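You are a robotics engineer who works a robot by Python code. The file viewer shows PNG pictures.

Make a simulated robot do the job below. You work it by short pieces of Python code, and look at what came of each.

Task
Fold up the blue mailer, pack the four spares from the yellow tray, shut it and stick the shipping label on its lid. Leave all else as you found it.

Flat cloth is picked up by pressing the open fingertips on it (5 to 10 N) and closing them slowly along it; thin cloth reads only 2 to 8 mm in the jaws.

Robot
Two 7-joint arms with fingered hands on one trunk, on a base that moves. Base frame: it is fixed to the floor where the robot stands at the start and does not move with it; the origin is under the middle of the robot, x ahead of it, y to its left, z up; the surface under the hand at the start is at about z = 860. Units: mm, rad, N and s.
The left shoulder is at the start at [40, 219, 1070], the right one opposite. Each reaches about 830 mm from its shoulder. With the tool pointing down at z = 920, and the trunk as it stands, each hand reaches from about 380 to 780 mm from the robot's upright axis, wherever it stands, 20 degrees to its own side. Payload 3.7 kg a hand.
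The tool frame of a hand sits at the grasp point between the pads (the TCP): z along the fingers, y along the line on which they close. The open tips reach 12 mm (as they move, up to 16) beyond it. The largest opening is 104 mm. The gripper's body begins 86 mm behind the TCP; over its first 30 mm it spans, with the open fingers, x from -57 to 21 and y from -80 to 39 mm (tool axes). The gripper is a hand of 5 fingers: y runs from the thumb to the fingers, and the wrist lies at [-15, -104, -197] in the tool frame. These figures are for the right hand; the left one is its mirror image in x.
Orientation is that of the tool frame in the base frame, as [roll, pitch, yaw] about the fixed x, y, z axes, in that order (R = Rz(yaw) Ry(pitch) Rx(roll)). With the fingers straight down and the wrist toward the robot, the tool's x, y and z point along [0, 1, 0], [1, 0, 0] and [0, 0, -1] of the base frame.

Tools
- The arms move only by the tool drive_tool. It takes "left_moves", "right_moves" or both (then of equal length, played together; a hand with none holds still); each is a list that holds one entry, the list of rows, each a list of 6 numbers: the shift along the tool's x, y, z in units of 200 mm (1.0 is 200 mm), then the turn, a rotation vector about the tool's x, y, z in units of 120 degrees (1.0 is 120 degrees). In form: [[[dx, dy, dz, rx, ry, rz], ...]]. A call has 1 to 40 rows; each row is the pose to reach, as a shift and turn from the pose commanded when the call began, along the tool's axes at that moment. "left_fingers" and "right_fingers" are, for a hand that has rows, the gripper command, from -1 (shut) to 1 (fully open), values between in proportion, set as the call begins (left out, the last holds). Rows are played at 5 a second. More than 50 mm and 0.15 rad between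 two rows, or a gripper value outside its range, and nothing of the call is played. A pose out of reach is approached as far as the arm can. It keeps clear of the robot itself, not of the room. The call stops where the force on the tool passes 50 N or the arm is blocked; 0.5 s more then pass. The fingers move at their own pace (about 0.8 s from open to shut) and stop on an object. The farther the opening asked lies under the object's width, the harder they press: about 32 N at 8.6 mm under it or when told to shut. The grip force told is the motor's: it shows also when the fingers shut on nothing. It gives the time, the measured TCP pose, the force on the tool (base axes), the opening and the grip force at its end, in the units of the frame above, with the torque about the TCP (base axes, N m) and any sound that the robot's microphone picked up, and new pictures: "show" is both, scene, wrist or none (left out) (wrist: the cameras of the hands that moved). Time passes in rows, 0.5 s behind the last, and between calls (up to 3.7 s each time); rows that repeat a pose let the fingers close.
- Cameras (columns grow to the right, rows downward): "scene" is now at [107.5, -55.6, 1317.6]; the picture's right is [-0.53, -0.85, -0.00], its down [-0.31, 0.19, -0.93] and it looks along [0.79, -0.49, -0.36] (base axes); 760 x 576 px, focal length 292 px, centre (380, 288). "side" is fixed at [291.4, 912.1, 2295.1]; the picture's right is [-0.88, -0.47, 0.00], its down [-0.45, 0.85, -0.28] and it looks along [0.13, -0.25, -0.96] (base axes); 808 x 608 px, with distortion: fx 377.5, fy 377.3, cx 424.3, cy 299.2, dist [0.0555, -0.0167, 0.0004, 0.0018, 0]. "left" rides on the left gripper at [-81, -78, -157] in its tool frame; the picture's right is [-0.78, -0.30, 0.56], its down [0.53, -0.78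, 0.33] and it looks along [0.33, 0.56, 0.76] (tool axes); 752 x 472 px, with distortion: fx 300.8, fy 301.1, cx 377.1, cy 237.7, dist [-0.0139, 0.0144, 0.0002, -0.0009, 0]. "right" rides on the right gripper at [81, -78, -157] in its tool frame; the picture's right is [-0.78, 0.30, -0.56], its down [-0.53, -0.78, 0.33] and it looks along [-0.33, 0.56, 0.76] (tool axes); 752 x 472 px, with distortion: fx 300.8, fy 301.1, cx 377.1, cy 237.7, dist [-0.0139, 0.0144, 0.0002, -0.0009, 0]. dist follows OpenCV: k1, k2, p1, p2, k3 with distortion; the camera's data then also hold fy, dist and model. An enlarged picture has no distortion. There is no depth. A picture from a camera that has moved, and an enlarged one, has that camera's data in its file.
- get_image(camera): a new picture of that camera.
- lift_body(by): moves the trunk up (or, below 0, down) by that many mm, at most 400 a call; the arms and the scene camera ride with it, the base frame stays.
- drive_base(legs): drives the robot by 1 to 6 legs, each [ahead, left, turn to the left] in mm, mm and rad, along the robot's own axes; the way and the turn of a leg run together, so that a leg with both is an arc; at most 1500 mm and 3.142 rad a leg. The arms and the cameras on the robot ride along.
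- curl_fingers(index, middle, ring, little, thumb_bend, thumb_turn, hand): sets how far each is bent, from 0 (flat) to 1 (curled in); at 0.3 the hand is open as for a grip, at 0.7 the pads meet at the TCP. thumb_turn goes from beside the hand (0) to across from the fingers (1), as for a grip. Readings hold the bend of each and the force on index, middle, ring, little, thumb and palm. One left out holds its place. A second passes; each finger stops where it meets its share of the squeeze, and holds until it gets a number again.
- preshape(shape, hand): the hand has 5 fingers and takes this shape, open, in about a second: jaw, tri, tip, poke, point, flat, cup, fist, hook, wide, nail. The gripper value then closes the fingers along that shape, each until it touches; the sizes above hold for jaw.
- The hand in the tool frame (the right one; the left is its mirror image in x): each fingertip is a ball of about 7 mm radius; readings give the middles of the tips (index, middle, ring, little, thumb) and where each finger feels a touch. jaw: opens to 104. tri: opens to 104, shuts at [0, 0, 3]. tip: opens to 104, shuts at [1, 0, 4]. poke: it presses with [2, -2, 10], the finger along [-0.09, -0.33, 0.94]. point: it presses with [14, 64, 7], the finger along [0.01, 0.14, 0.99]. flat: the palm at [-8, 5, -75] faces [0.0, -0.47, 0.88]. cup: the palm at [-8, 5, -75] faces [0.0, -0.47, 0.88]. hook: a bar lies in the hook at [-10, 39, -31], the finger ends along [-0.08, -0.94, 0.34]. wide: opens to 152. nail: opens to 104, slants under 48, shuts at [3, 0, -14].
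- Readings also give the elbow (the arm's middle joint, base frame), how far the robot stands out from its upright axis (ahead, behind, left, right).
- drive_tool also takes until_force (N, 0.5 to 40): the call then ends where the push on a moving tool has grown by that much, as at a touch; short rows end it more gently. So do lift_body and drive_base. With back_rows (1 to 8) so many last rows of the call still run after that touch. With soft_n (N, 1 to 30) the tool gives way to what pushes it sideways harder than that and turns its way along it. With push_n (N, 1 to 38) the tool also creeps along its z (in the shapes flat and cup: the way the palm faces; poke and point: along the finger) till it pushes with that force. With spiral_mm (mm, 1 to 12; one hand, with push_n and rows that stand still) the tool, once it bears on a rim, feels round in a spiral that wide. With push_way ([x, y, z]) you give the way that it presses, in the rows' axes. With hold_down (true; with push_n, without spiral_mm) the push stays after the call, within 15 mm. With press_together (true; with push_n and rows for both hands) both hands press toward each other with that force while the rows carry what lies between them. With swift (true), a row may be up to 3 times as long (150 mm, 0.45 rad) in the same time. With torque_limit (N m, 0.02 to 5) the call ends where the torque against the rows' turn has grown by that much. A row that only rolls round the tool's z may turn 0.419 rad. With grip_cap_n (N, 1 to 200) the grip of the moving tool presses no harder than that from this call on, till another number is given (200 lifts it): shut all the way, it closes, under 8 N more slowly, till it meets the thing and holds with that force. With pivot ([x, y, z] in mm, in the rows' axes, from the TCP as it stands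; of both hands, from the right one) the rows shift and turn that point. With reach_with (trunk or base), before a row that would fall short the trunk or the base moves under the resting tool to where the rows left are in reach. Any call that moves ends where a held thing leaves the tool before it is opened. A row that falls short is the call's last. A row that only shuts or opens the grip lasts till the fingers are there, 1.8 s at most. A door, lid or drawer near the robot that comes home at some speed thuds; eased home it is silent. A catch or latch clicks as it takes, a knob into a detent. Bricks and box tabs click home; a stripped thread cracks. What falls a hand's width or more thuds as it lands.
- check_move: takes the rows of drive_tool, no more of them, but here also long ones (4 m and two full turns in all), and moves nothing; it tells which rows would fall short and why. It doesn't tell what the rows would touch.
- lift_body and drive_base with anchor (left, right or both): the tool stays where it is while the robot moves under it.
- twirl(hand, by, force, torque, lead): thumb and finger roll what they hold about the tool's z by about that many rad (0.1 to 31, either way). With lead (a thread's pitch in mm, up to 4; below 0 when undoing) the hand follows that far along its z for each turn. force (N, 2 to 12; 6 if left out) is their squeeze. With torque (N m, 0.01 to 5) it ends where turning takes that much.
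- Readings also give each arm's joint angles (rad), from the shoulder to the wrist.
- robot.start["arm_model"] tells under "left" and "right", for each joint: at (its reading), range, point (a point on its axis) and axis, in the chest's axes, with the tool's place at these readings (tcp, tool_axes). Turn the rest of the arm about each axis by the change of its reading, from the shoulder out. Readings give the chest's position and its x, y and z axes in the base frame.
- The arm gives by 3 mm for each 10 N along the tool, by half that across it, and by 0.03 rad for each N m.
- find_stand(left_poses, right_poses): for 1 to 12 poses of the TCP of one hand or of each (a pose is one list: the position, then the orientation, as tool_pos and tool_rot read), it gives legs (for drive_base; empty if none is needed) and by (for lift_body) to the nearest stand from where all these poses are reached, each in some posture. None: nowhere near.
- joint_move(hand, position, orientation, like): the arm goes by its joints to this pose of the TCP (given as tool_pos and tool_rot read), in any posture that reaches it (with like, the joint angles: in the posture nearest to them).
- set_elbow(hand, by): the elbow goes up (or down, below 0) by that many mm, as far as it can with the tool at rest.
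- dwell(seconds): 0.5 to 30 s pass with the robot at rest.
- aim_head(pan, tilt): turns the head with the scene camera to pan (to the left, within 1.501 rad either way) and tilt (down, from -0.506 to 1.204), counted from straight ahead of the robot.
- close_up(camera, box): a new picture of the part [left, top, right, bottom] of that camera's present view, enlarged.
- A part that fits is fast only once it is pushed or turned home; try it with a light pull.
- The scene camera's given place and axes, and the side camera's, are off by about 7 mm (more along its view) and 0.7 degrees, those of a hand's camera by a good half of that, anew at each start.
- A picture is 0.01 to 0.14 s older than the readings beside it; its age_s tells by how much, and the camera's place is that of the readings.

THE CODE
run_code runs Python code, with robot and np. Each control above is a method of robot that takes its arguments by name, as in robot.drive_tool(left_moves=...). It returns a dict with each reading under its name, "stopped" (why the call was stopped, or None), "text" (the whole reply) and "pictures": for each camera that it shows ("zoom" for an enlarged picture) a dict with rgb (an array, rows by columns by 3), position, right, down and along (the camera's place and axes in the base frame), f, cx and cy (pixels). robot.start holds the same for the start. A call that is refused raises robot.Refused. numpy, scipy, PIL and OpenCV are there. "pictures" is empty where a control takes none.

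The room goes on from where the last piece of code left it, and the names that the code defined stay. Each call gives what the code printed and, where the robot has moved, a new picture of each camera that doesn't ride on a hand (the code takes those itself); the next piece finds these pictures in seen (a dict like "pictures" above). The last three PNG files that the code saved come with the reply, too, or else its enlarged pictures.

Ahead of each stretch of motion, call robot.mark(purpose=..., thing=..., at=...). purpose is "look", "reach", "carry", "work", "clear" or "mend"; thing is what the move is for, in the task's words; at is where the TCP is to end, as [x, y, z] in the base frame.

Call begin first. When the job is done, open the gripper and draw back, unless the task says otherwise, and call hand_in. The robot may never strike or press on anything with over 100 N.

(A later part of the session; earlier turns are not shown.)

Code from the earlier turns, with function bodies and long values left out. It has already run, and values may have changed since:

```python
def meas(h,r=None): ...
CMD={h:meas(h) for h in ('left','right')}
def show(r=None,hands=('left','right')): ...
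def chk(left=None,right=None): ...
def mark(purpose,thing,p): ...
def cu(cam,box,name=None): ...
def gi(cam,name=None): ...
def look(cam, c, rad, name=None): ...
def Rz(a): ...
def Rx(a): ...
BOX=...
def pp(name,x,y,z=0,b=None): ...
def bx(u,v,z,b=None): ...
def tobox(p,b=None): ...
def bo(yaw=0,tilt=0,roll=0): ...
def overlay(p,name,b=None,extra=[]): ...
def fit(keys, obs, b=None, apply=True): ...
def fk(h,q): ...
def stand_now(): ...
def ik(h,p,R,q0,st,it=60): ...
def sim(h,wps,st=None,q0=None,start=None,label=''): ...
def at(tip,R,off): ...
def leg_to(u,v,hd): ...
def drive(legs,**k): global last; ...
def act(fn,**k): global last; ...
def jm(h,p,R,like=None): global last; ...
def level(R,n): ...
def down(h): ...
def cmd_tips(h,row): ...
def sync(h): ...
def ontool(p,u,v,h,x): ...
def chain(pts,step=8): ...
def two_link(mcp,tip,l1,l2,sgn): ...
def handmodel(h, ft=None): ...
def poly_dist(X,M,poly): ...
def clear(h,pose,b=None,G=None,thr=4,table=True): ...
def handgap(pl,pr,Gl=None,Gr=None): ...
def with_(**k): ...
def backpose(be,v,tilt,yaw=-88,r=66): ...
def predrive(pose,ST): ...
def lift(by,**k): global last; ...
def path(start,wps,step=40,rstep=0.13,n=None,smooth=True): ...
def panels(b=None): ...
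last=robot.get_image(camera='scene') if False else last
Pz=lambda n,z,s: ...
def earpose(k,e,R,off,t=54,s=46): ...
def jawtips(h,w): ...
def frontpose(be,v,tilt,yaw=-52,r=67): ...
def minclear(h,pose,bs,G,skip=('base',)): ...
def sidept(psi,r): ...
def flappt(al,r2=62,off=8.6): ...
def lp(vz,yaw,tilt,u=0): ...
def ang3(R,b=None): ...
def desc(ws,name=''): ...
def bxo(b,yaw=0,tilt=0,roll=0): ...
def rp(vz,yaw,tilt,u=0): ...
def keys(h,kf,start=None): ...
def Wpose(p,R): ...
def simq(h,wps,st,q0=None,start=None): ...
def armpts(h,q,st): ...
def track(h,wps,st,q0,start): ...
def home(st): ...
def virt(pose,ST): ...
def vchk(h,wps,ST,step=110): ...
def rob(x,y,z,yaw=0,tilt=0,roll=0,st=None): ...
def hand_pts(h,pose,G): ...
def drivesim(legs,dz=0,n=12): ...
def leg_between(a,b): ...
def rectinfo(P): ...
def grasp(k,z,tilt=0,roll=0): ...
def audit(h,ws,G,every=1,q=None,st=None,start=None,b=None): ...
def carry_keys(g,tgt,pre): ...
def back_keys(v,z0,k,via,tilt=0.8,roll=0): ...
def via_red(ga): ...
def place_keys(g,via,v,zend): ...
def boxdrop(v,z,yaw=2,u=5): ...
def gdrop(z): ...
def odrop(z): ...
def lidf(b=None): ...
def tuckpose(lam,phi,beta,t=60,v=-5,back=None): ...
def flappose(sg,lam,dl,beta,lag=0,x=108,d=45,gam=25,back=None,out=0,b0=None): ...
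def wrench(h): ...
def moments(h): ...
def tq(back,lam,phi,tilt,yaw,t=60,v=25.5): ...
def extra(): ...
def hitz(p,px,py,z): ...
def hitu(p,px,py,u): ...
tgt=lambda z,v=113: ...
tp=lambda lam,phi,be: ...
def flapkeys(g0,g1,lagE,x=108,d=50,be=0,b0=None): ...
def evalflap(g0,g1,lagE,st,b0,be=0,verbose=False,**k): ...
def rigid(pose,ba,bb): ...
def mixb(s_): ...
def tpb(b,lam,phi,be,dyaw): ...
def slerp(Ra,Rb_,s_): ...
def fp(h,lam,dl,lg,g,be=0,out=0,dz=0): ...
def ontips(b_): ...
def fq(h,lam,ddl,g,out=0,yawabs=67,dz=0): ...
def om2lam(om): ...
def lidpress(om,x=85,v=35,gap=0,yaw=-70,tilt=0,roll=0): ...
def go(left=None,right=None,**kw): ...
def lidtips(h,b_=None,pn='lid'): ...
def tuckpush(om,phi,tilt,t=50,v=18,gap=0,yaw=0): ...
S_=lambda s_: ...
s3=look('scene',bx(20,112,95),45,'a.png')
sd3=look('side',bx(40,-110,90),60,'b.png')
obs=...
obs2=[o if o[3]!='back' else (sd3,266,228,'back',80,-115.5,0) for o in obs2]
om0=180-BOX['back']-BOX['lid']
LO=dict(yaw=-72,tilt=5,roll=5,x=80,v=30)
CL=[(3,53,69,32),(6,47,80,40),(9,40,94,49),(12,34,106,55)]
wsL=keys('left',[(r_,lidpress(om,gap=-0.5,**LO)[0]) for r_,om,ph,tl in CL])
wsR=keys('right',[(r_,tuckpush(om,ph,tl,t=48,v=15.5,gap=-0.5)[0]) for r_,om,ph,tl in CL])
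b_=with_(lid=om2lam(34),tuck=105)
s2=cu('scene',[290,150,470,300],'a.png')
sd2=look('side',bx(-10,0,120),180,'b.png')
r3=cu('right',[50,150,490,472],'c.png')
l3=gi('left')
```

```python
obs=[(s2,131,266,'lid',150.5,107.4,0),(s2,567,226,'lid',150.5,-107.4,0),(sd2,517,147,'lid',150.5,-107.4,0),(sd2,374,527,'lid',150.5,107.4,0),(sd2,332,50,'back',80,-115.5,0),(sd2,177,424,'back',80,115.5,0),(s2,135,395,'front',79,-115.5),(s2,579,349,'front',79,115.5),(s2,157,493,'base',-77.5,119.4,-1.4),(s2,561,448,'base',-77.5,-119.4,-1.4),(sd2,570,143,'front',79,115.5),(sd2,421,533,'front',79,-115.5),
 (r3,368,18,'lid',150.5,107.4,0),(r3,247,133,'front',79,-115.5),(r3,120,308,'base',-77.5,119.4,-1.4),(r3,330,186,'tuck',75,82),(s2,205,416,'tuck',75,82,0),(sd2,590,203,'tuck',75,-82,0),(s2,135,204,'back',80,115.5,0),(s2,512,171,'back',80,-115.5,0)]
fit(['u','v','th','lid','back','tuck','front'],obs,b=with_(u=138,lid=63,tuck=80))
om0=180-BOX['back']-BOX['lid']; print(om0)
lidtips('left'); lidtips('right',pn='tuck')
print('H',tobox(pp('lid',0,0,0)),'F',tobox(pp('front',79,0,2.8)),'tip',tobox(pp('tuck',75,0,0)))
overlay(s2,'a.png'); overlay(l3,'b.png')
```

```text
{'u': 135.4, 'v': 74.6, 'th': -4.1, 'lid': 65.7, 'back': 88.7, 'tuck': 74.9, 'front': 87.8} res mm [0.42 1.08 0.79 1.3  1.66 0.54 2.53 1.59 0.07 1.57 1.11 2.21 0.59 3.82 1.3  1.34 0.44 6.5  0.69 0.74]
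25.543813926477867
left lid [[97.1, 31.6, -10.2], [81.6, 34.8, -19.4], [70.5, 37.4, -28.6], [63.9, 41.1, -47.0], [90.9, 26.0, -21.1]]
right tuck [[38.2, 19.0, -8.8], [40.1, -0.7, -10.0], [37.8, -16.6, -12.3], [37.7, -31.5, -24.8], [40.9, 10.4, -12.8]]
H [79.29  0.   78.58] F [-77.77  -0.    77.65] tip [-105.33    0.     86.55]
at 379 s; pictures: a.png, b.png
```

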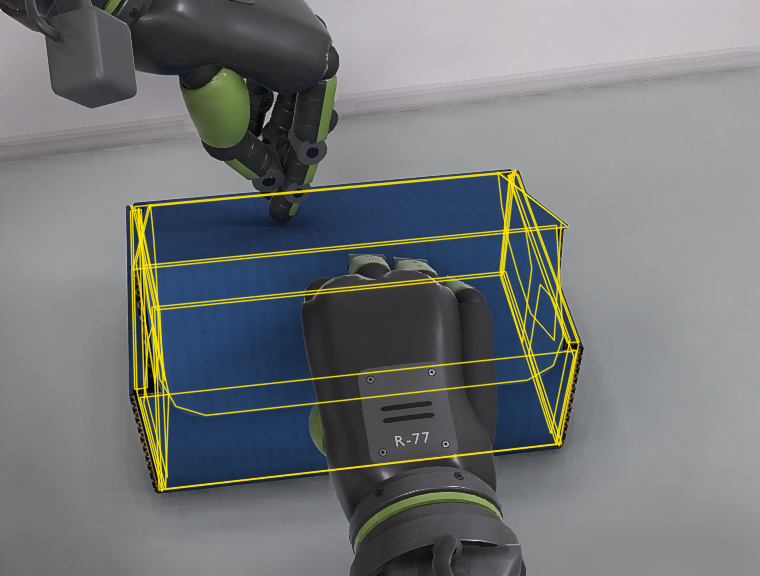

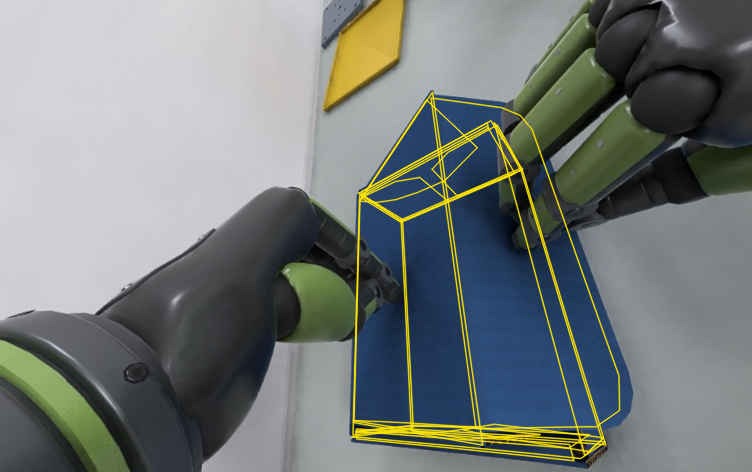

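```python
GL_=handmodel('left'); tipL=np.array(last['left_fingertips'][0],float); print(tipL,last['left_fingertips'])
for yw,tl,rl in[(-72,5,5),(-72,5,15),(-72,15,10),(-85,10,15),(-60,5,10),(-80,20,10),(-90,25,15),(-50,0,10)]:
  for z_ in(70,):
    po=at(pp('back',z_,25,-7.5),bo(yw,tl,rl),tipL); q,e1_,e2_,J=ik('left',*po,last['left_joint angles'],stand_now())
    print(yw,tl,rl,z_,round(np.linalg.norm(J[5]-J[1])),round(e1_),q.round(2),[clear('left',po,with_(lid=om2lam(om)),GL_,4) for om in(45,)])
```

```text
[-6.  -0.4  2.8] [[-6.0, -0.4, 2.8], [12.1, 2.3, 2.9], [26.4, 4.4, 0.7], [41.9, 6.3, -11.7], [2.6, 8.7, -3.0]]
-72 5 5 70 611 0 [ 1.46  0.01 -1.4   0.21  1.99 -1.03 -1.14] [['index-back -2', 'index-lid -2', 'thumb-back -5', 'thumb-lid -5']]
-72 5 15 70 583 0 [ 1.45  0.23 -1.52  0.74  1.79 -0.78 -0.85] [['index-back -4', 'index-lid -4', 'thumb-back -5', 'thumb-lid -6']]
-72 15 10 70 587 0 [ 1.36  0.27 -1.36  0.69  1.97 -0.79 -1.07] [['index-back -3', 'index-lid -3', 'thumb-back -8', 'thumb-lid -8', 'camera-lid 1', 'camera-tuck -2']]
-85 10 15 70 604 0 [ 1.4   0.14 -1.33  0.44  2.02 -0.98 -1.41] [['index-back -5', 'index-lid -5', 'thumb-back -2', 'thumb-lid -2', 'camera-lid 1']]
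-60 5 10 70 579 0 [ 1.48  0.24 -1.6   0.79  1.71 -0.74 -0.5 ] [['index-back -2', 'index-lid -2', 'thumb-back -6', 'thumb-lid -9']]
-80 20 10 70 605 0 [ 1.34  0.17 -1.21  0.41  2.13 -0.99 -1.47] [['index-back -3', 'index-lid -3', 'thumb-back -5', 'thumb-lid -5']]
-90 25 15 70 609 14 [ 1.32  0.14 -1.1   0.3   2.19 -1.15 -1.78] [['index-back -5', 'index-lid -5', 'thumb-back -1', 'thumb-lid -1']]
-50 0 10 70 580 0 [ 1.54  0.18 -1.72  0.77  1.58 -0.78 -0.16] [['index-back -1', 'index-lid -1', 'thumb-back -5', 'thumb-lid -10']]
at 379 s; pictures: none, as the robot has not moved
```

```python
tipRs=np.array(last['right_fingertips'][0],float)
LH=dict(yaw=-70,tilt=3,roll=12,v=25)
pin=lidpress(36,x=6,gap=0,**LH)[0]
wsL=keys('left',[(2,lidpress(32,x=88,gap=8,yaw=-72,tilt=5,roll=6,v=30)[0]),(5,lidpress(38,x=35,gap=12,**LH)[0]),(8,(pin[0]+[0,0,4],pin[1]))])
wsR=keys('right',[(3,tuckpush(29,66,48,t=46,v=18)[0]),(8,tuckpush(37,64,42,t=55,v=18)[0])])
sim('left',[pin]); print(clear('left',pin,with_(lid=om2lam(40)),GL_,6)); print([handgap(a,b_,GL_,handmodel('right'))[0] for a,b_ in zip(wsL,wsR)])
chk(left=wsL,right=wsR)
mark('mend','blue mailer lid',pin[0])
go(left=wsL,right=wsR); print(extra())
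if not last['stopped']:
    go(left=[CMD['left']]*6,push_n=9,hold_down=True,push_way=down('left')); print(extra())
s2=cu('scene',[290,150,470,300],'a.png')
sd2=look('side',bx(-10,0,120),180,'b.png')
r3=cu('right',[50,150,490,472],'c.png'); l3=gi('left')
```

```text
left [220.73  95.06 954.57] q [1.5, 0.23, -1.55, 0.76, 1.79, -0.85, -0.74] margin 0.63 j2 worst 0 elbow [ -64.01  381.5  1158.76] wrist [ 165.07  198.47 1144.9 ]
['index-back 1', 'index-lid -2', 'thumb-lid 4']
[81, 88, 79, 66, 59, 58, 57, 54]
every row is in reach
left fingertips at the last pose, as now bent (base frame): [[494.0, 1187.0, 954.0], [511.0, 1192.0, 958.0], [524.0, 1198.0, 963.0], [535.0, 1202.0, 979.0], [504.0, 1182.0, 962.0]]
right fingertips at the last pose, as now bent (base frame): [[322.0, 1158.0, 1012.0], [324.0, 1137.0, 1013.0], [326.0, 1121.0, 1016.0], [322.0, 1105.0, 1027.0], [322.0, 1148.0, 1016.0]]
t 383.1 stopped: None chest z 1179.3 []
  left p [223.02  94.51 958.3 ] err [ 1.85 -0.56  0.15] 0.3 F [-0.33  0.89 -0.8 ] w 0.1 elbow [ -62.08  388.25 1158.8 ] ff [0.1, 0.0, 0.1, 0.0, 0.0, 0.1]
     q [1.499, 0.251, -1.513, 0.787, 1.756, -0.86, -0.723]
  right p [  37.01   94.27 1014.8 ] err [-0.49  2.18  1.39] 0.2 F [0.08 0.39 0.7 ] w 0.0 elbow [-232.05 -191.51 1048.  ] ff [0.0, 0.0, 0.1, 0.0, 0.0, 0.0]
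     q [1.11, 0.387, -1.431, 2.107, -0.192, -1.543, 1.389]
  TEXT: left joints allow a turn about the tool's z of: [0.175, -2.094] | right joints allow a turn about the tool's z of: [1.222, -1.745]
[]
t 384.6 stopped: None chest z 1179.3 []
  left p [222.99  93.4  957.6 ] err [ 1.79 -1.79  5.48] 0.4 F [3.4  1.13 8.7 ] w 0.1 elbow [ -61.94  385.06 1154.4 ] ff [0.0, 0.0, 0.1, 0.0, 0.0, 0.0]
     q [1.496, 0.243, -1.51, 0.777, 1.752, -0.859, -0.726]
  TEXT: left joints allow a turn about the tool's z of: [0.175, -2.094]
[]
at 385 s; pictures: scene, side, a.png, b.png, c.png
```

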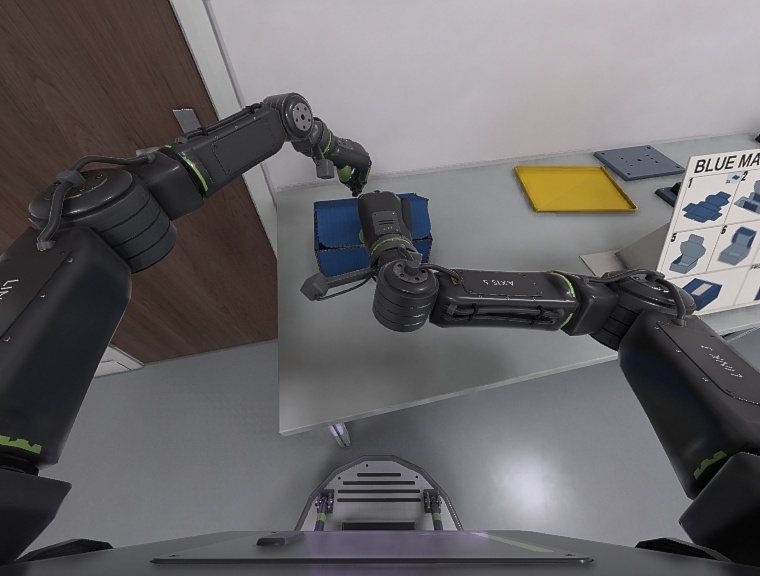

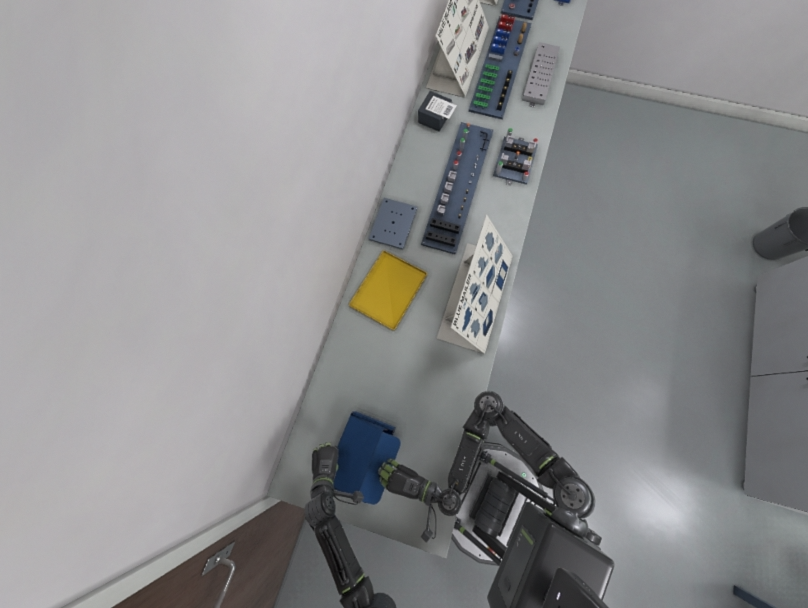

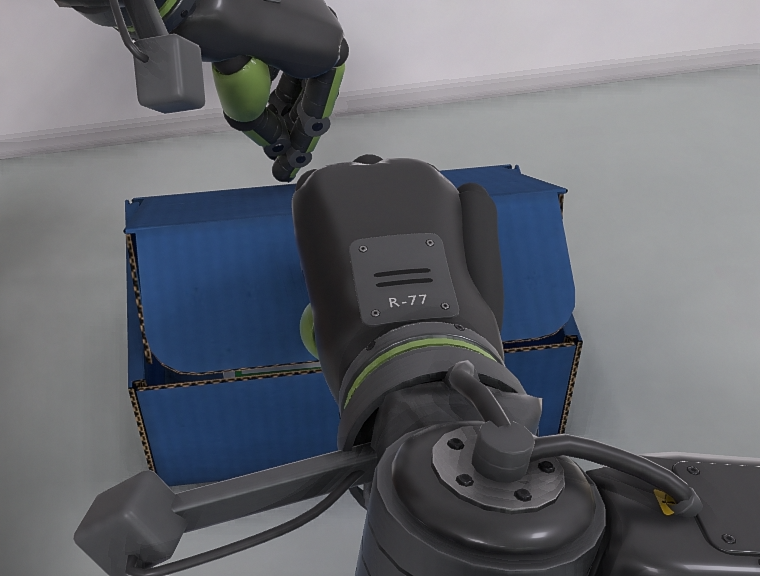

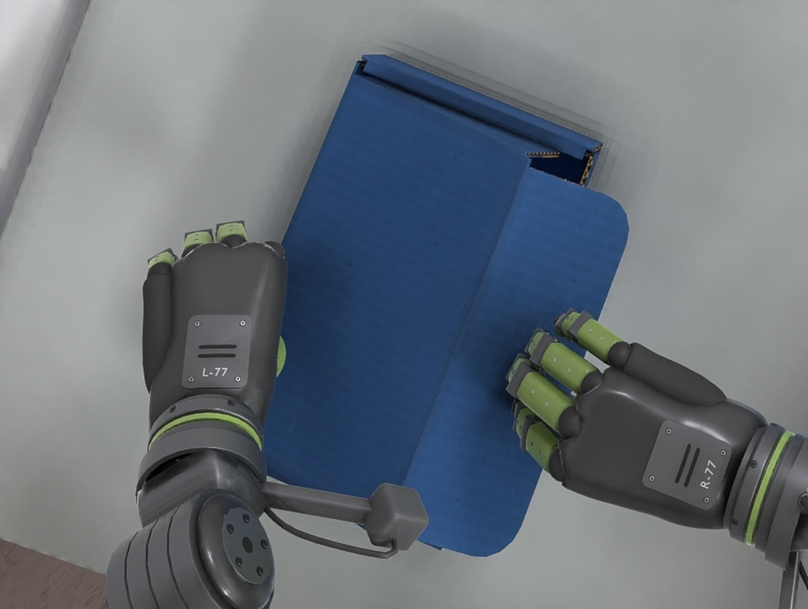

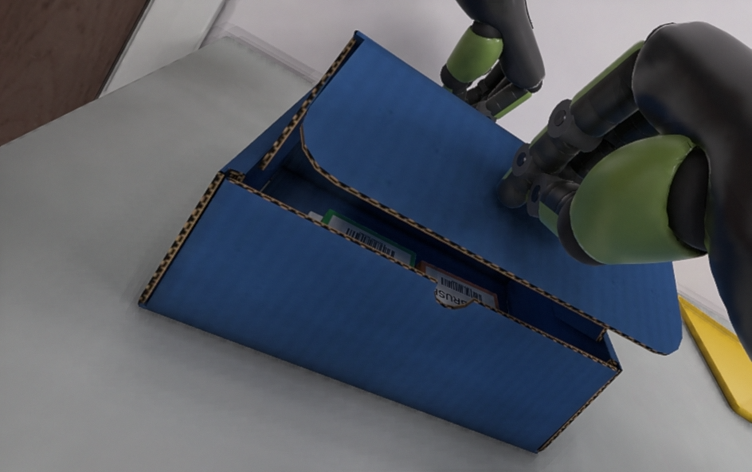

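```python
obs=[(s2,125,231,'lid',150.5,107.4,0),(s2,567,190,'lid',150.5,-107.4,0),(sd2,530,158,'lid',150.5,-107.4,0),(sd2,358,63,'back',80,-115.5,0),(s2,135,391,'front',79,-115.5),(s2,577,343,'front',79,115.5),(sd2,594,155,'front',79,115.5),
 (r3,357,32,'lid',150.5,107.4,0),(r3,225,177,'front',79,-115.5),(r3,139,305,'base',-77.5,119.4,-1.4),(r3,619,370,'front',79,115.5),(r3,538,452,'base',-77.5,-119.4,-1.4),(r3,335,183,'tuck',75,82),(s2,195,376,'tuck',75,82),(sd2,627,235,'tuck',75,-82,0),(sd2,518,528,'tuck',75,82,0),(s2,129,201,'back',80,115.5,0),(s2,515,165,'back',80,-115.5,0)]
fit(['u','v','th','lid','back','tuck','front','z','ry'],obs,b=with_(lid=55,tuck=62),apply=False)
fit(['u','v','th','lid','back','tuck','front'],obs,b=with_(lid=55,tuck=62))
om0=180-BOX['back']-BOX['lid']; print(om0)
lidtips('left'); lidtips('right',pn='tuck')
print('H',tobox(pp('lid',0,0,0)),'F',tobox(pp('front',79,0,2.8)),'tip',tobox(pp('tuck',75,0,0)))
overlay(r3,'a.png'); l4=cu('left',[300,200,500,380],'b.png'); overlay(l4,'c.png')
```

```text
{'u': 136.0, 'v': 74.8, 'th': -3.9, 'lid': 60.3, 'back': 89.6, 'tuck': 56.5, 'front': 86.5, 'z': 2.0, 'ry': 1.0} res mm [0.37 1.18 0.51 1.3  1.38 0.39 0.49 0.51 0.75 1.53 0.78 0.67 1.39 0.63 2.41 1.57 1.89 2.41]
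{'u': 138.0, 'v': 74.4, 'th': -4.1, 'lid': 59.0, 'back': 89.8, 'tuck': 56.1, 'front': 87.5} res mm [0.55 0.87 0.76 1.84 2.   1.02 1.18 0.4  2.13 1.09 3.56 1.64 1.28 0.8  2.39 1.38 2.47 2.07]
31.212119391932596
left lid [[6.7, 23.8, -11.7], [-7.5, 27.1, -23.3], [-15.9, 29.7, -34.6], [-18.3, 32.8, -54.1], [2.7, 16.5, -21.8]]
right tuck [[47.6, 19.7, -15.3], [45.1, 0.8, -14.7], [44.2, -15.7, -18.2], [46.9, -30.4, -30.6], [43.3, 12.1, -21.1]]
H [77.75 -0.   78.6 ] F [-78.17  -0.    77.65] tip [-118.98   -0.    124.99]
at 385 s; pictures: a.png, b.png, c.png
```

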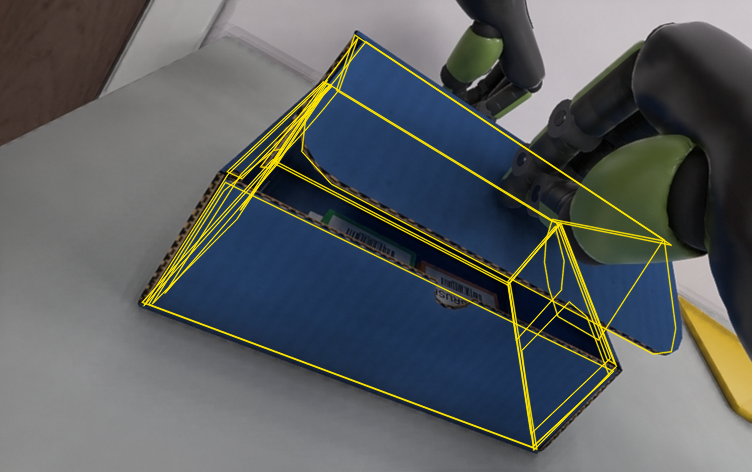

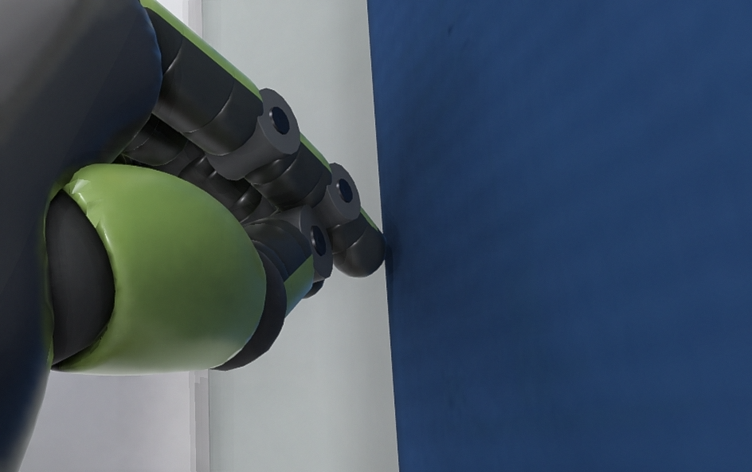

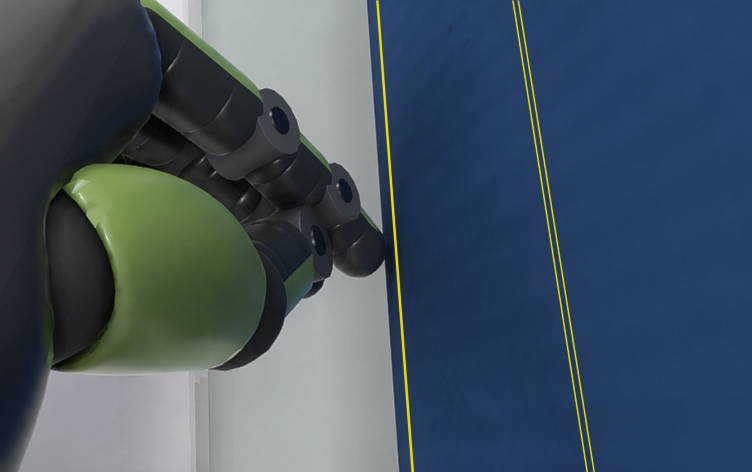

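```python
tipRs=np.array(last['right_fingertips'][0],float)
CL=[(2,57,42,57),(5,75,46,55),(8,94,52,51),(11,108,57,47)]
wsR=keys('right',[(r_,tuckpush(om0+1,ph,tl,t=t_,v=20,gap=0)[0]) for r_,ph,tl,t_ in CL])
print([tobox(w_[0]).round(0).tolist() for w_ in wsR], clear('right',wsR[-1],with_(tuck=108),handmodel('right'),12))
mark('work','blue mailer tuck flap',wsR[-1][0])
go(right=wsR); print(extra()); show(hands=['left'])
s2=cu('scene',[290,150,470,300],'a.png')
sd2=look('side',bx(-10,0,120),180,'b.png')
r3=cu('right',[50,150,490,472],'c.png'); l3=gi('left')
```

```text
[[-105.0, 12.0, 147.0], [-106.0, 13.0, 143.0], [-104.0, 13.0, 138.0], [-101.0, 13.0, 133.0], [-96.0, 13.0, 128.0], [-92.0, 13.0, 124.0], [-87.0, 13.0, 121.0], [-82.0, 13.0, 118.0], [-78.0, 13.0, 117.0], [-74.0, 13.0, 116.0], [-70.0, 13.0, 116.0]] ['index-tuck -1', 'middle-tuck -3', 'ring-tuck -1', 'little-tuck 10', 'thumb-tuck 1']
t 387.0 stopped: None chest z 1179.2 []
  right p [ 65.92  92.81 978.  ] err [-3.2   0.37 -0.69] 0.2 F [-4.45  0.22  1.7 ] w 0.0 elbow [-248.37 -185.53 1018.5 ] ff [0.1, 0.1, 0.0, 0.0, 0.1, 0.0]
     q [1.007, 0.375, -1.574, 1.902, -0.639, -1.393, 1.607]
  TEXT: right joints allow a turn about the tool's z of: [1.745, -2.094]
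[]
t 387.0 stopped: None chest z 1179.2 []
  left p [222.67  93.36 957.6 ] err [ 1.48 -1.82  5.48] 0.4 F [ 4.08 -0.04  8.6 ] w 0.1 elbow [ -63.77  382.17 1156.8 ] ff [0.1, 0.1, 0.1, 0.0, 0.0, 0.0]
     q [1.494, 0.241, -1.508, 0.77, 1.754, -0.859, -0.731]
  TEXT: right joints allow a turn about the tool's z of: [1.745, -2.094]
at 387 s; pictures: scene, side, a.png, b.png, c.png
```

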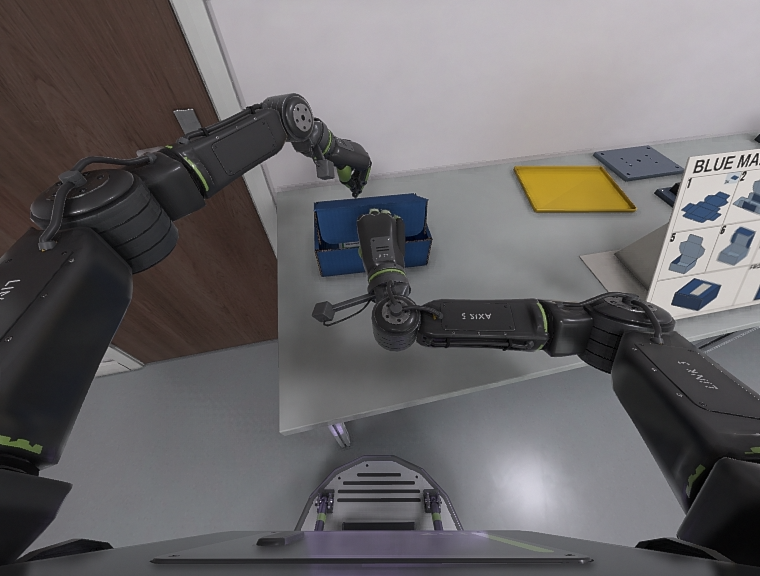

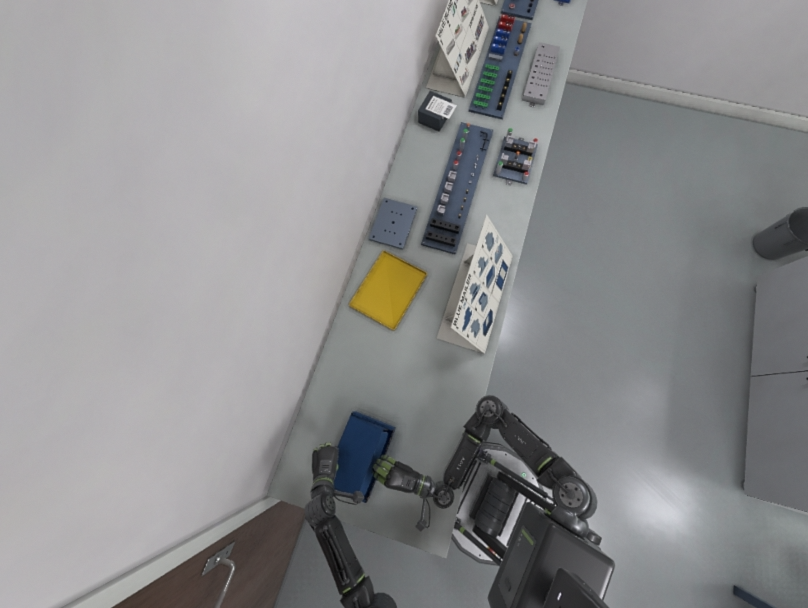

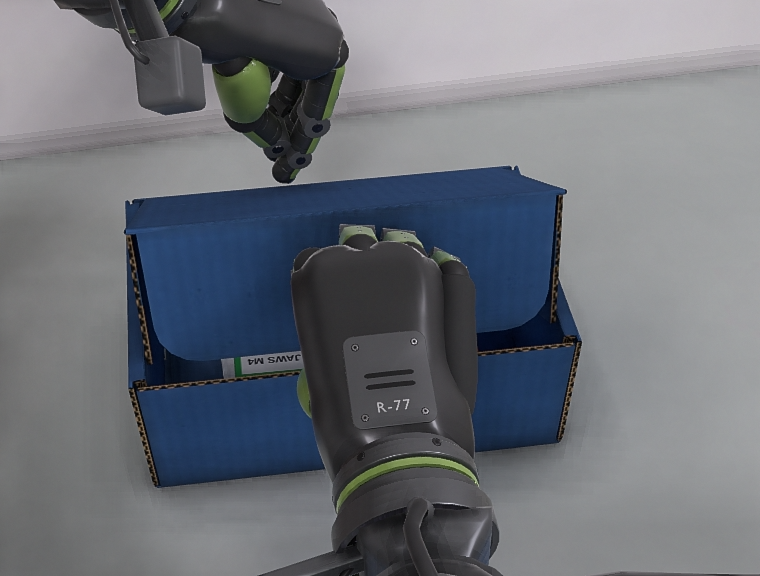

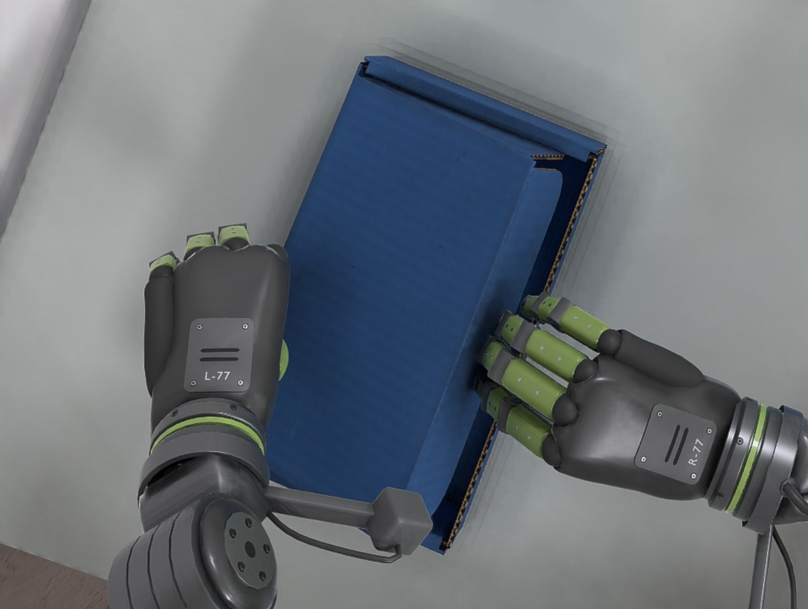

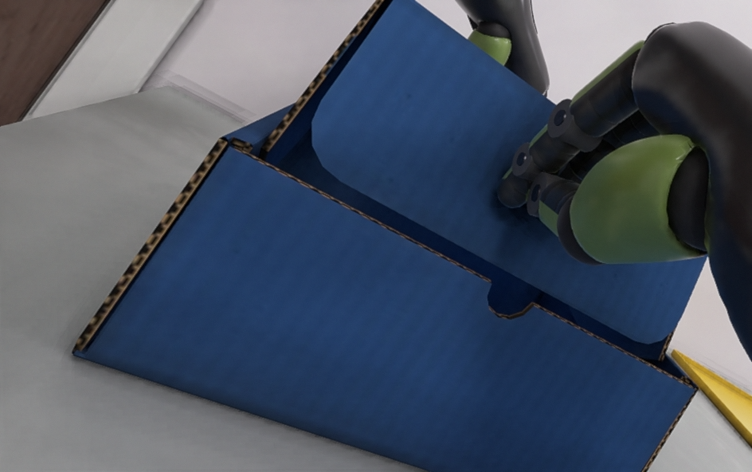

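```python
CL=[(3,om0-2,107,56,47),(6,23,104,52,44)]
wsR=keys('right',[(r_,tuckpush(om,ph,tl,t=t_,v=20,gap=0)[0]) for r_,om,ph,tl,t_ in CL])
print([tobox(w_[0]).round(0).tolist() for w_ in wsR], clear('right',wsR[-1],with_(tuck=104,lid=om2lam(23)),handmodel('right'),12))
go(right=wsR); print(extra()); show(hands=['left'])
s2=cu('scene',[290,150,470,300],'a.png')
sd2=look('side',bx(-10,0,120),180,'b.png')
r3=cu('right',[50,100,490,422],'c.png'); l3=gi('left')
```

```text
[[-71.0, 13.0, 114.0], [-71.0, 13.0, 111.0], [-72.0, 13.0, 109.0], [-74.0, 13.0, 105.0], [-75.0, 13.0, 101.0], [-77.0, 13.0, 96.0]] ['index-front 10', 'index-tuck -1', 'middle-front 12', 'middle-lid 12', 'middle-tuck -3', 'ring-tuck -2', 'little-tuck 9', 'thumb-front 8', 'thumb-tuck -0']
t 388.7 stopped: None chest z 1179.5 []
  right p [ 61.49  93.12 959.5 ] err [-1.02  0.56  0.93] 0.2 F [-2.54  0.53  0.5 ] w 0.0 elbow [-248.27 -185.55 1021.2 ] ff [0.1, 0.0, 0.0, 0.0, 0.0, 0.0]
     q [0.998, 0.38, -1.576, 1.913, -0.565, -1.395, 1.593]
  TEXT: right joints allow a turn about the tool's z of: [1.745, -2.094]
[]
t 388.7 stopped: None chest z 1179.5 []
  left p [221.01  93.71 957.2 ] err [-0.18 -1.47  5.08] 0.5 F [1.73 0.45 7.6 ] w 0.1 elbow [ -63.77  382.17 1156.8 ] ff [0.0, 0.0, 0.0, 0.0, 0.0, 0.0]
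     q [1.494, 0.241, -1.508, 0.77, 1.754, -0.859, -0.73]
  TEXT: right joints allow a turn about the tool's z of: [1.745, -2.094]
at 389 s; pictures: scene, side, a.png, b.png, c.png
```

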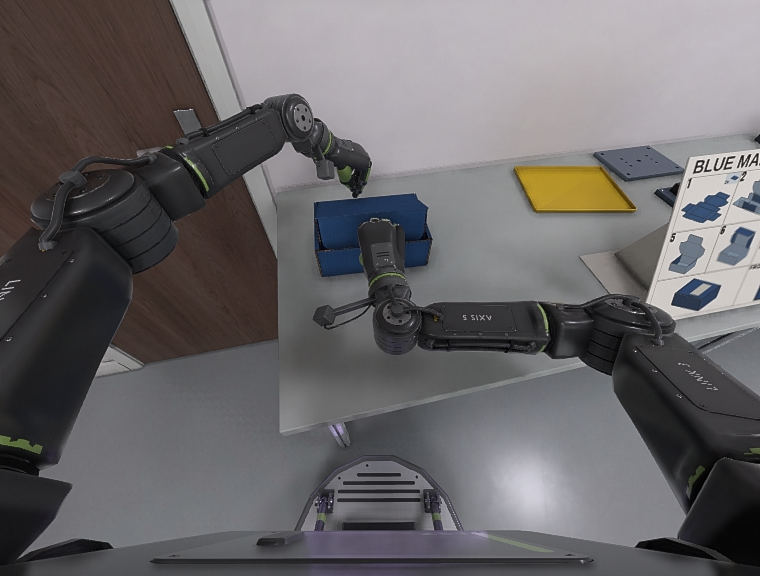

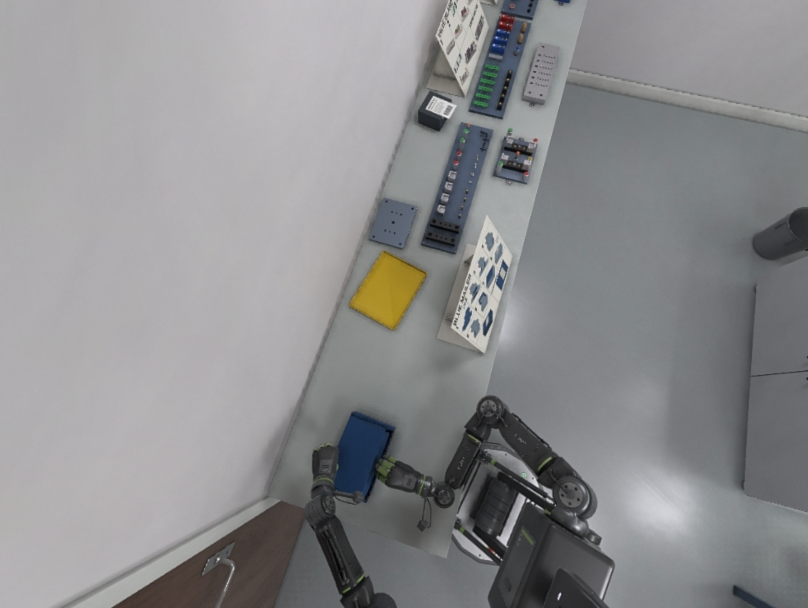

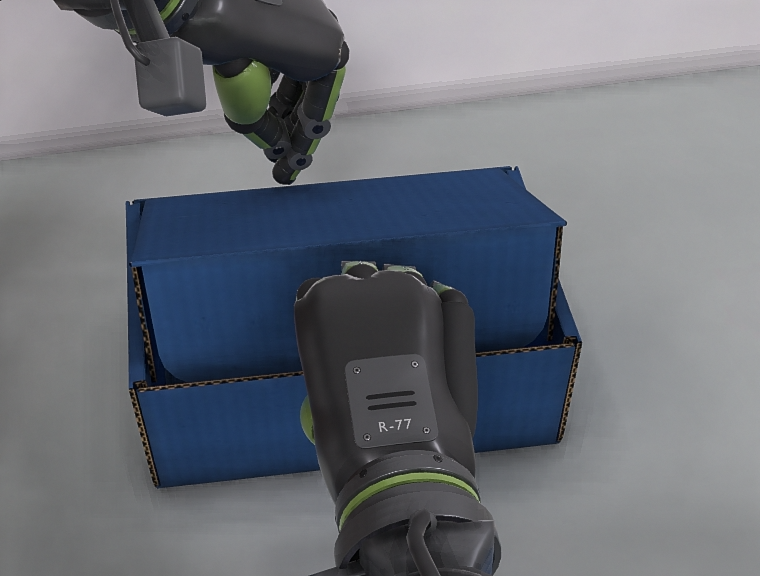

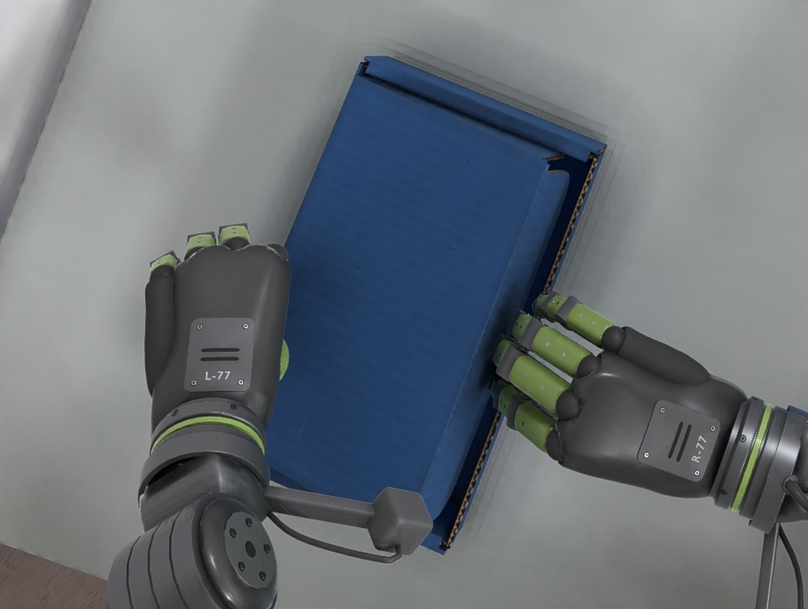

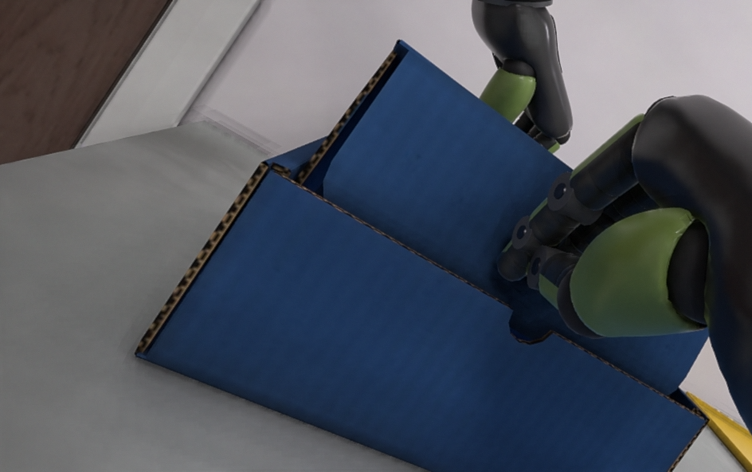

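```python
BOX.update(lid=om2lam(25.8),tuck=103,u=137.3)
tipL=np.array(last['left_fingertips'][0],float)
LC=dict(yaw=-72,tilt=3,roll=8,v=14)
L0=meas('left'); R0_=CMD['right']
wsL=keys('left',[(2,(L0[0]+[-3,0,9],CMD['left'][1])),(6,lidpress(25.8,x=104,gap=11,**LC)[0]),(8,lidpress(25.8,x=108,gap=3,**LC)[0]),(11,lidpress(19,x=108,gap=3,**LC)[0])])
back=lambda d_,dz=0: (R0_[0]+Rz(BOX['th'])[:3,:3]@np.array([-d_,0,dz]),R0_[1])
wsR=keys('right',[(2,back(4)),(7,back(4)),(9,back(12)),(11,back(34,6))])
print([handgap(a,b_,handmodel('left'),handmodel('right')) for a,b_ in zip(wsL,wsR)][4:])
mark('work','blue mailer lid',lidpress(0,x=108,gap=3,**LC)[0][0])
go(left=wsL,right=wsR); print(extra())
s2=cu('scene',[290,150,470,300],'a.png')
r3=cu('right',[50,100,490,422],'c.png')
```

```text
[(76, 'index', 'middle'), (62, 'index', 'middle'), (57, 'index', 'middle'), (56, 'index', 'middle'), (58, 'index', 'middle'), (64, 'index', 'middle'), (74, 'index', 'thumb')]
t 391.4 stopped: None chest z 1183.5 []
  left p [123.45  91.37 989.5 ] err [0.88 0.7  1.56] 0.3 F [-0.22 -0.06  0.1 ] w 0.1 elbow [ -68.01  451.11 1186.  ] ff [0.0, 0.1, 0.0, 0.0, 0.0, 0.0]
     q [1.571, 0.461, -1.574, 1.344, 1.627, -0.859, -0.298]
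  right p [ 30.5   94.41 964.8 ] err [ 1.65 -0.6  -0.  ] 0.2 F [0.4  0.43 2.2 ] w 0.0 elbow [-257.16 -190.94 1014.5 ] ff [0.1, 0.0, 0.0, 0.0, 0.1, 0.1]
     q [0.974, 0.405, -1.6, 2.025, -0.595, -1.48, 1.564]
  TEXT: left joints allow a turn about the tool's z of: [1.047, -2.793] | right joints allow a turn about the tool's z of: [1.571, -2.094]
[]
at 392 s; pictures: scene, side, a.png, c.png
```

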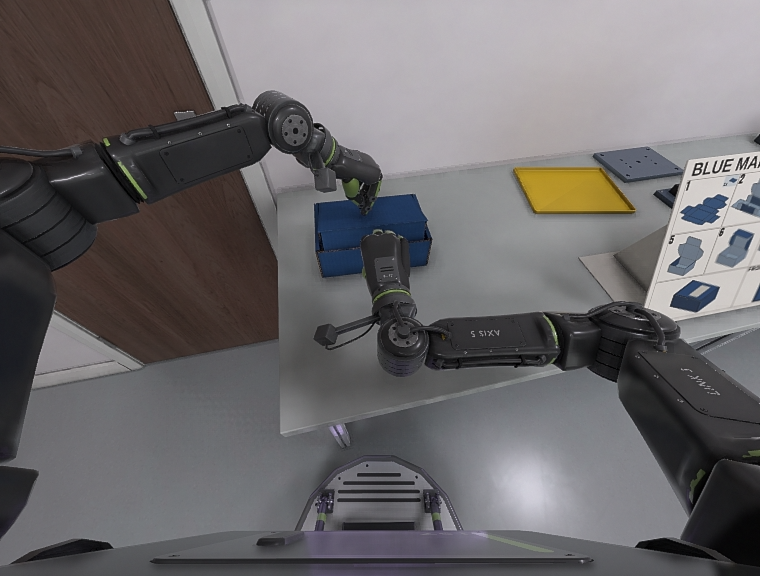

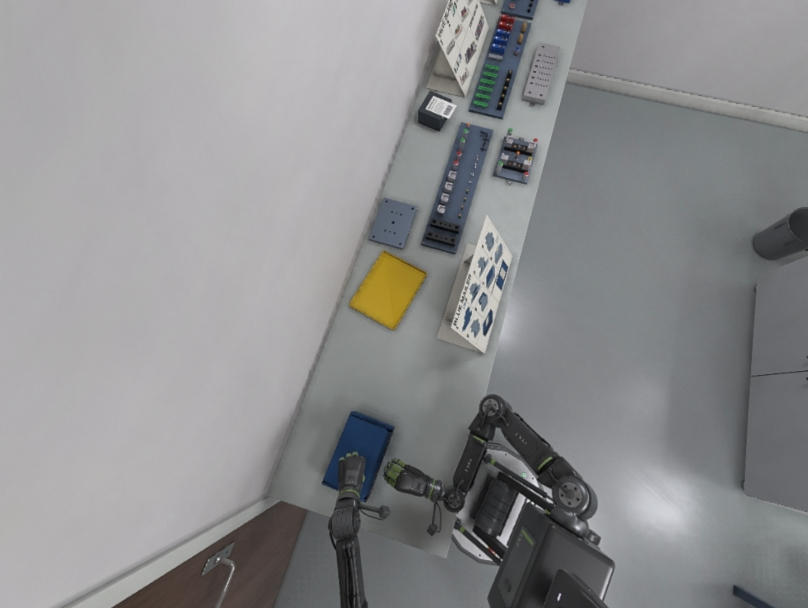

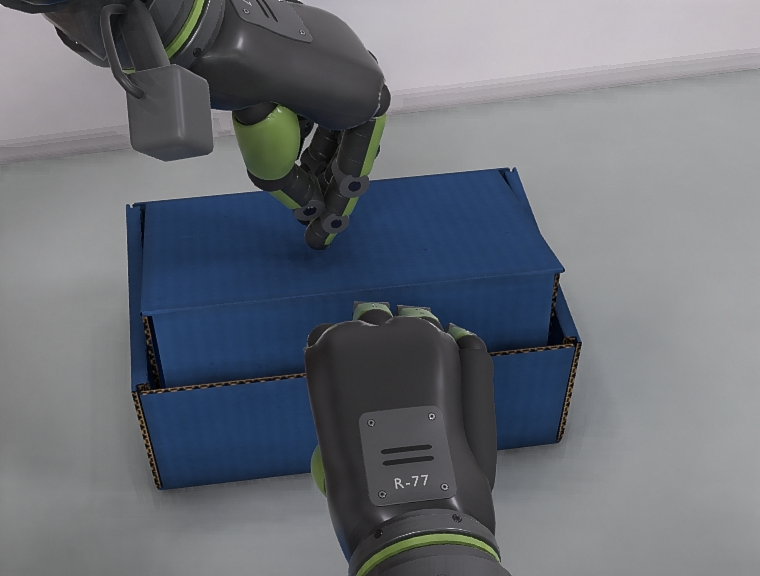

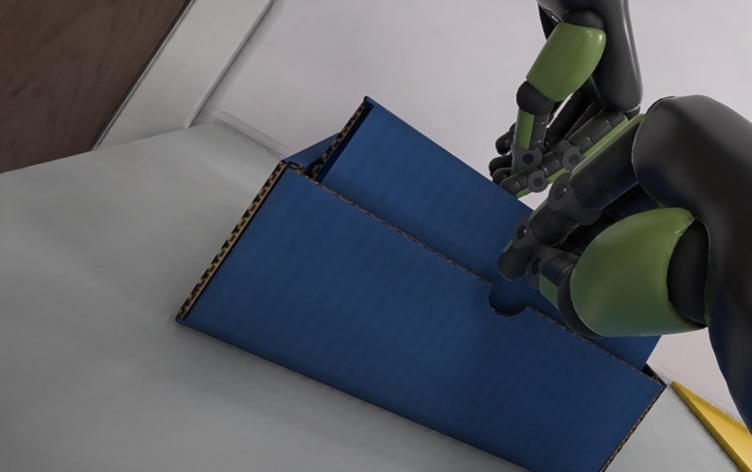

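```python
wsL=keys('left',[(5,lidpress(6,x=108,gap=3,**LC)[0]),(11,lidpress(-5,x=108,gap=3,**LC)[0])])
print([tobox(w_[0]).round(1).tolist() for w_ in wsL])
go(left=wsL,until_force=15); print(extra())
p_,R_=meas('left'); print(np.round([tobox(p_+R_@np.array(t)) for t in last['left_fingertips']],1))
s2=cu('scene',[290,150,470,300],'a.png')
r3=cu('right',[50,100,490,422],'c.png'); sd2=look('side',bx(0,0,80),170,'b.png')
```

```text
[[-17.8, 15.2, 120.1], [-19.5, 15.1, 115.3], [-21.1, 15.1, 110.6], [-22.3, 15.0, 106.3], [-23.1, 15.0, 102.2], [-23.7, 15.0, 98.3], [-24.2, 15.0, 94.5], [-24.6, 15.0, 91.0], [-24.9, 15.0, 87.6], [-25.2, 15.0, 84.4], [-25.2, 15.0, 81.5]]
t 396.6 stopped: None chest z 1184.0 []
  left p [113.41  88.78 952.8 ] err [ 0.1  -2.22  8.67] 0.4 F [ 1.92 -0.1  12.1 ] w 0.1 elbow [ -68.65  454.41 1163.4 ] ff [0.0, 0.0, 0.0, 0.0, 0.0, 0.0]
     q [1.503, 0.471, -1.597, 1.384, 1.55, -0.787, -0.258]
  TEXT: left joints allow a turn about the tool's z of: [1.047, -2.967]
[]
[[-31.5  12.7  86.7]
 [-12.   14.4  88.9]
 [  1.4  16.6  93.3]
 [ 14.7  19.8 107.8]
 [-21.5   4.2  93.9]]
at 397 s; pictures: scene, side, a.png, c.png, b.png
```

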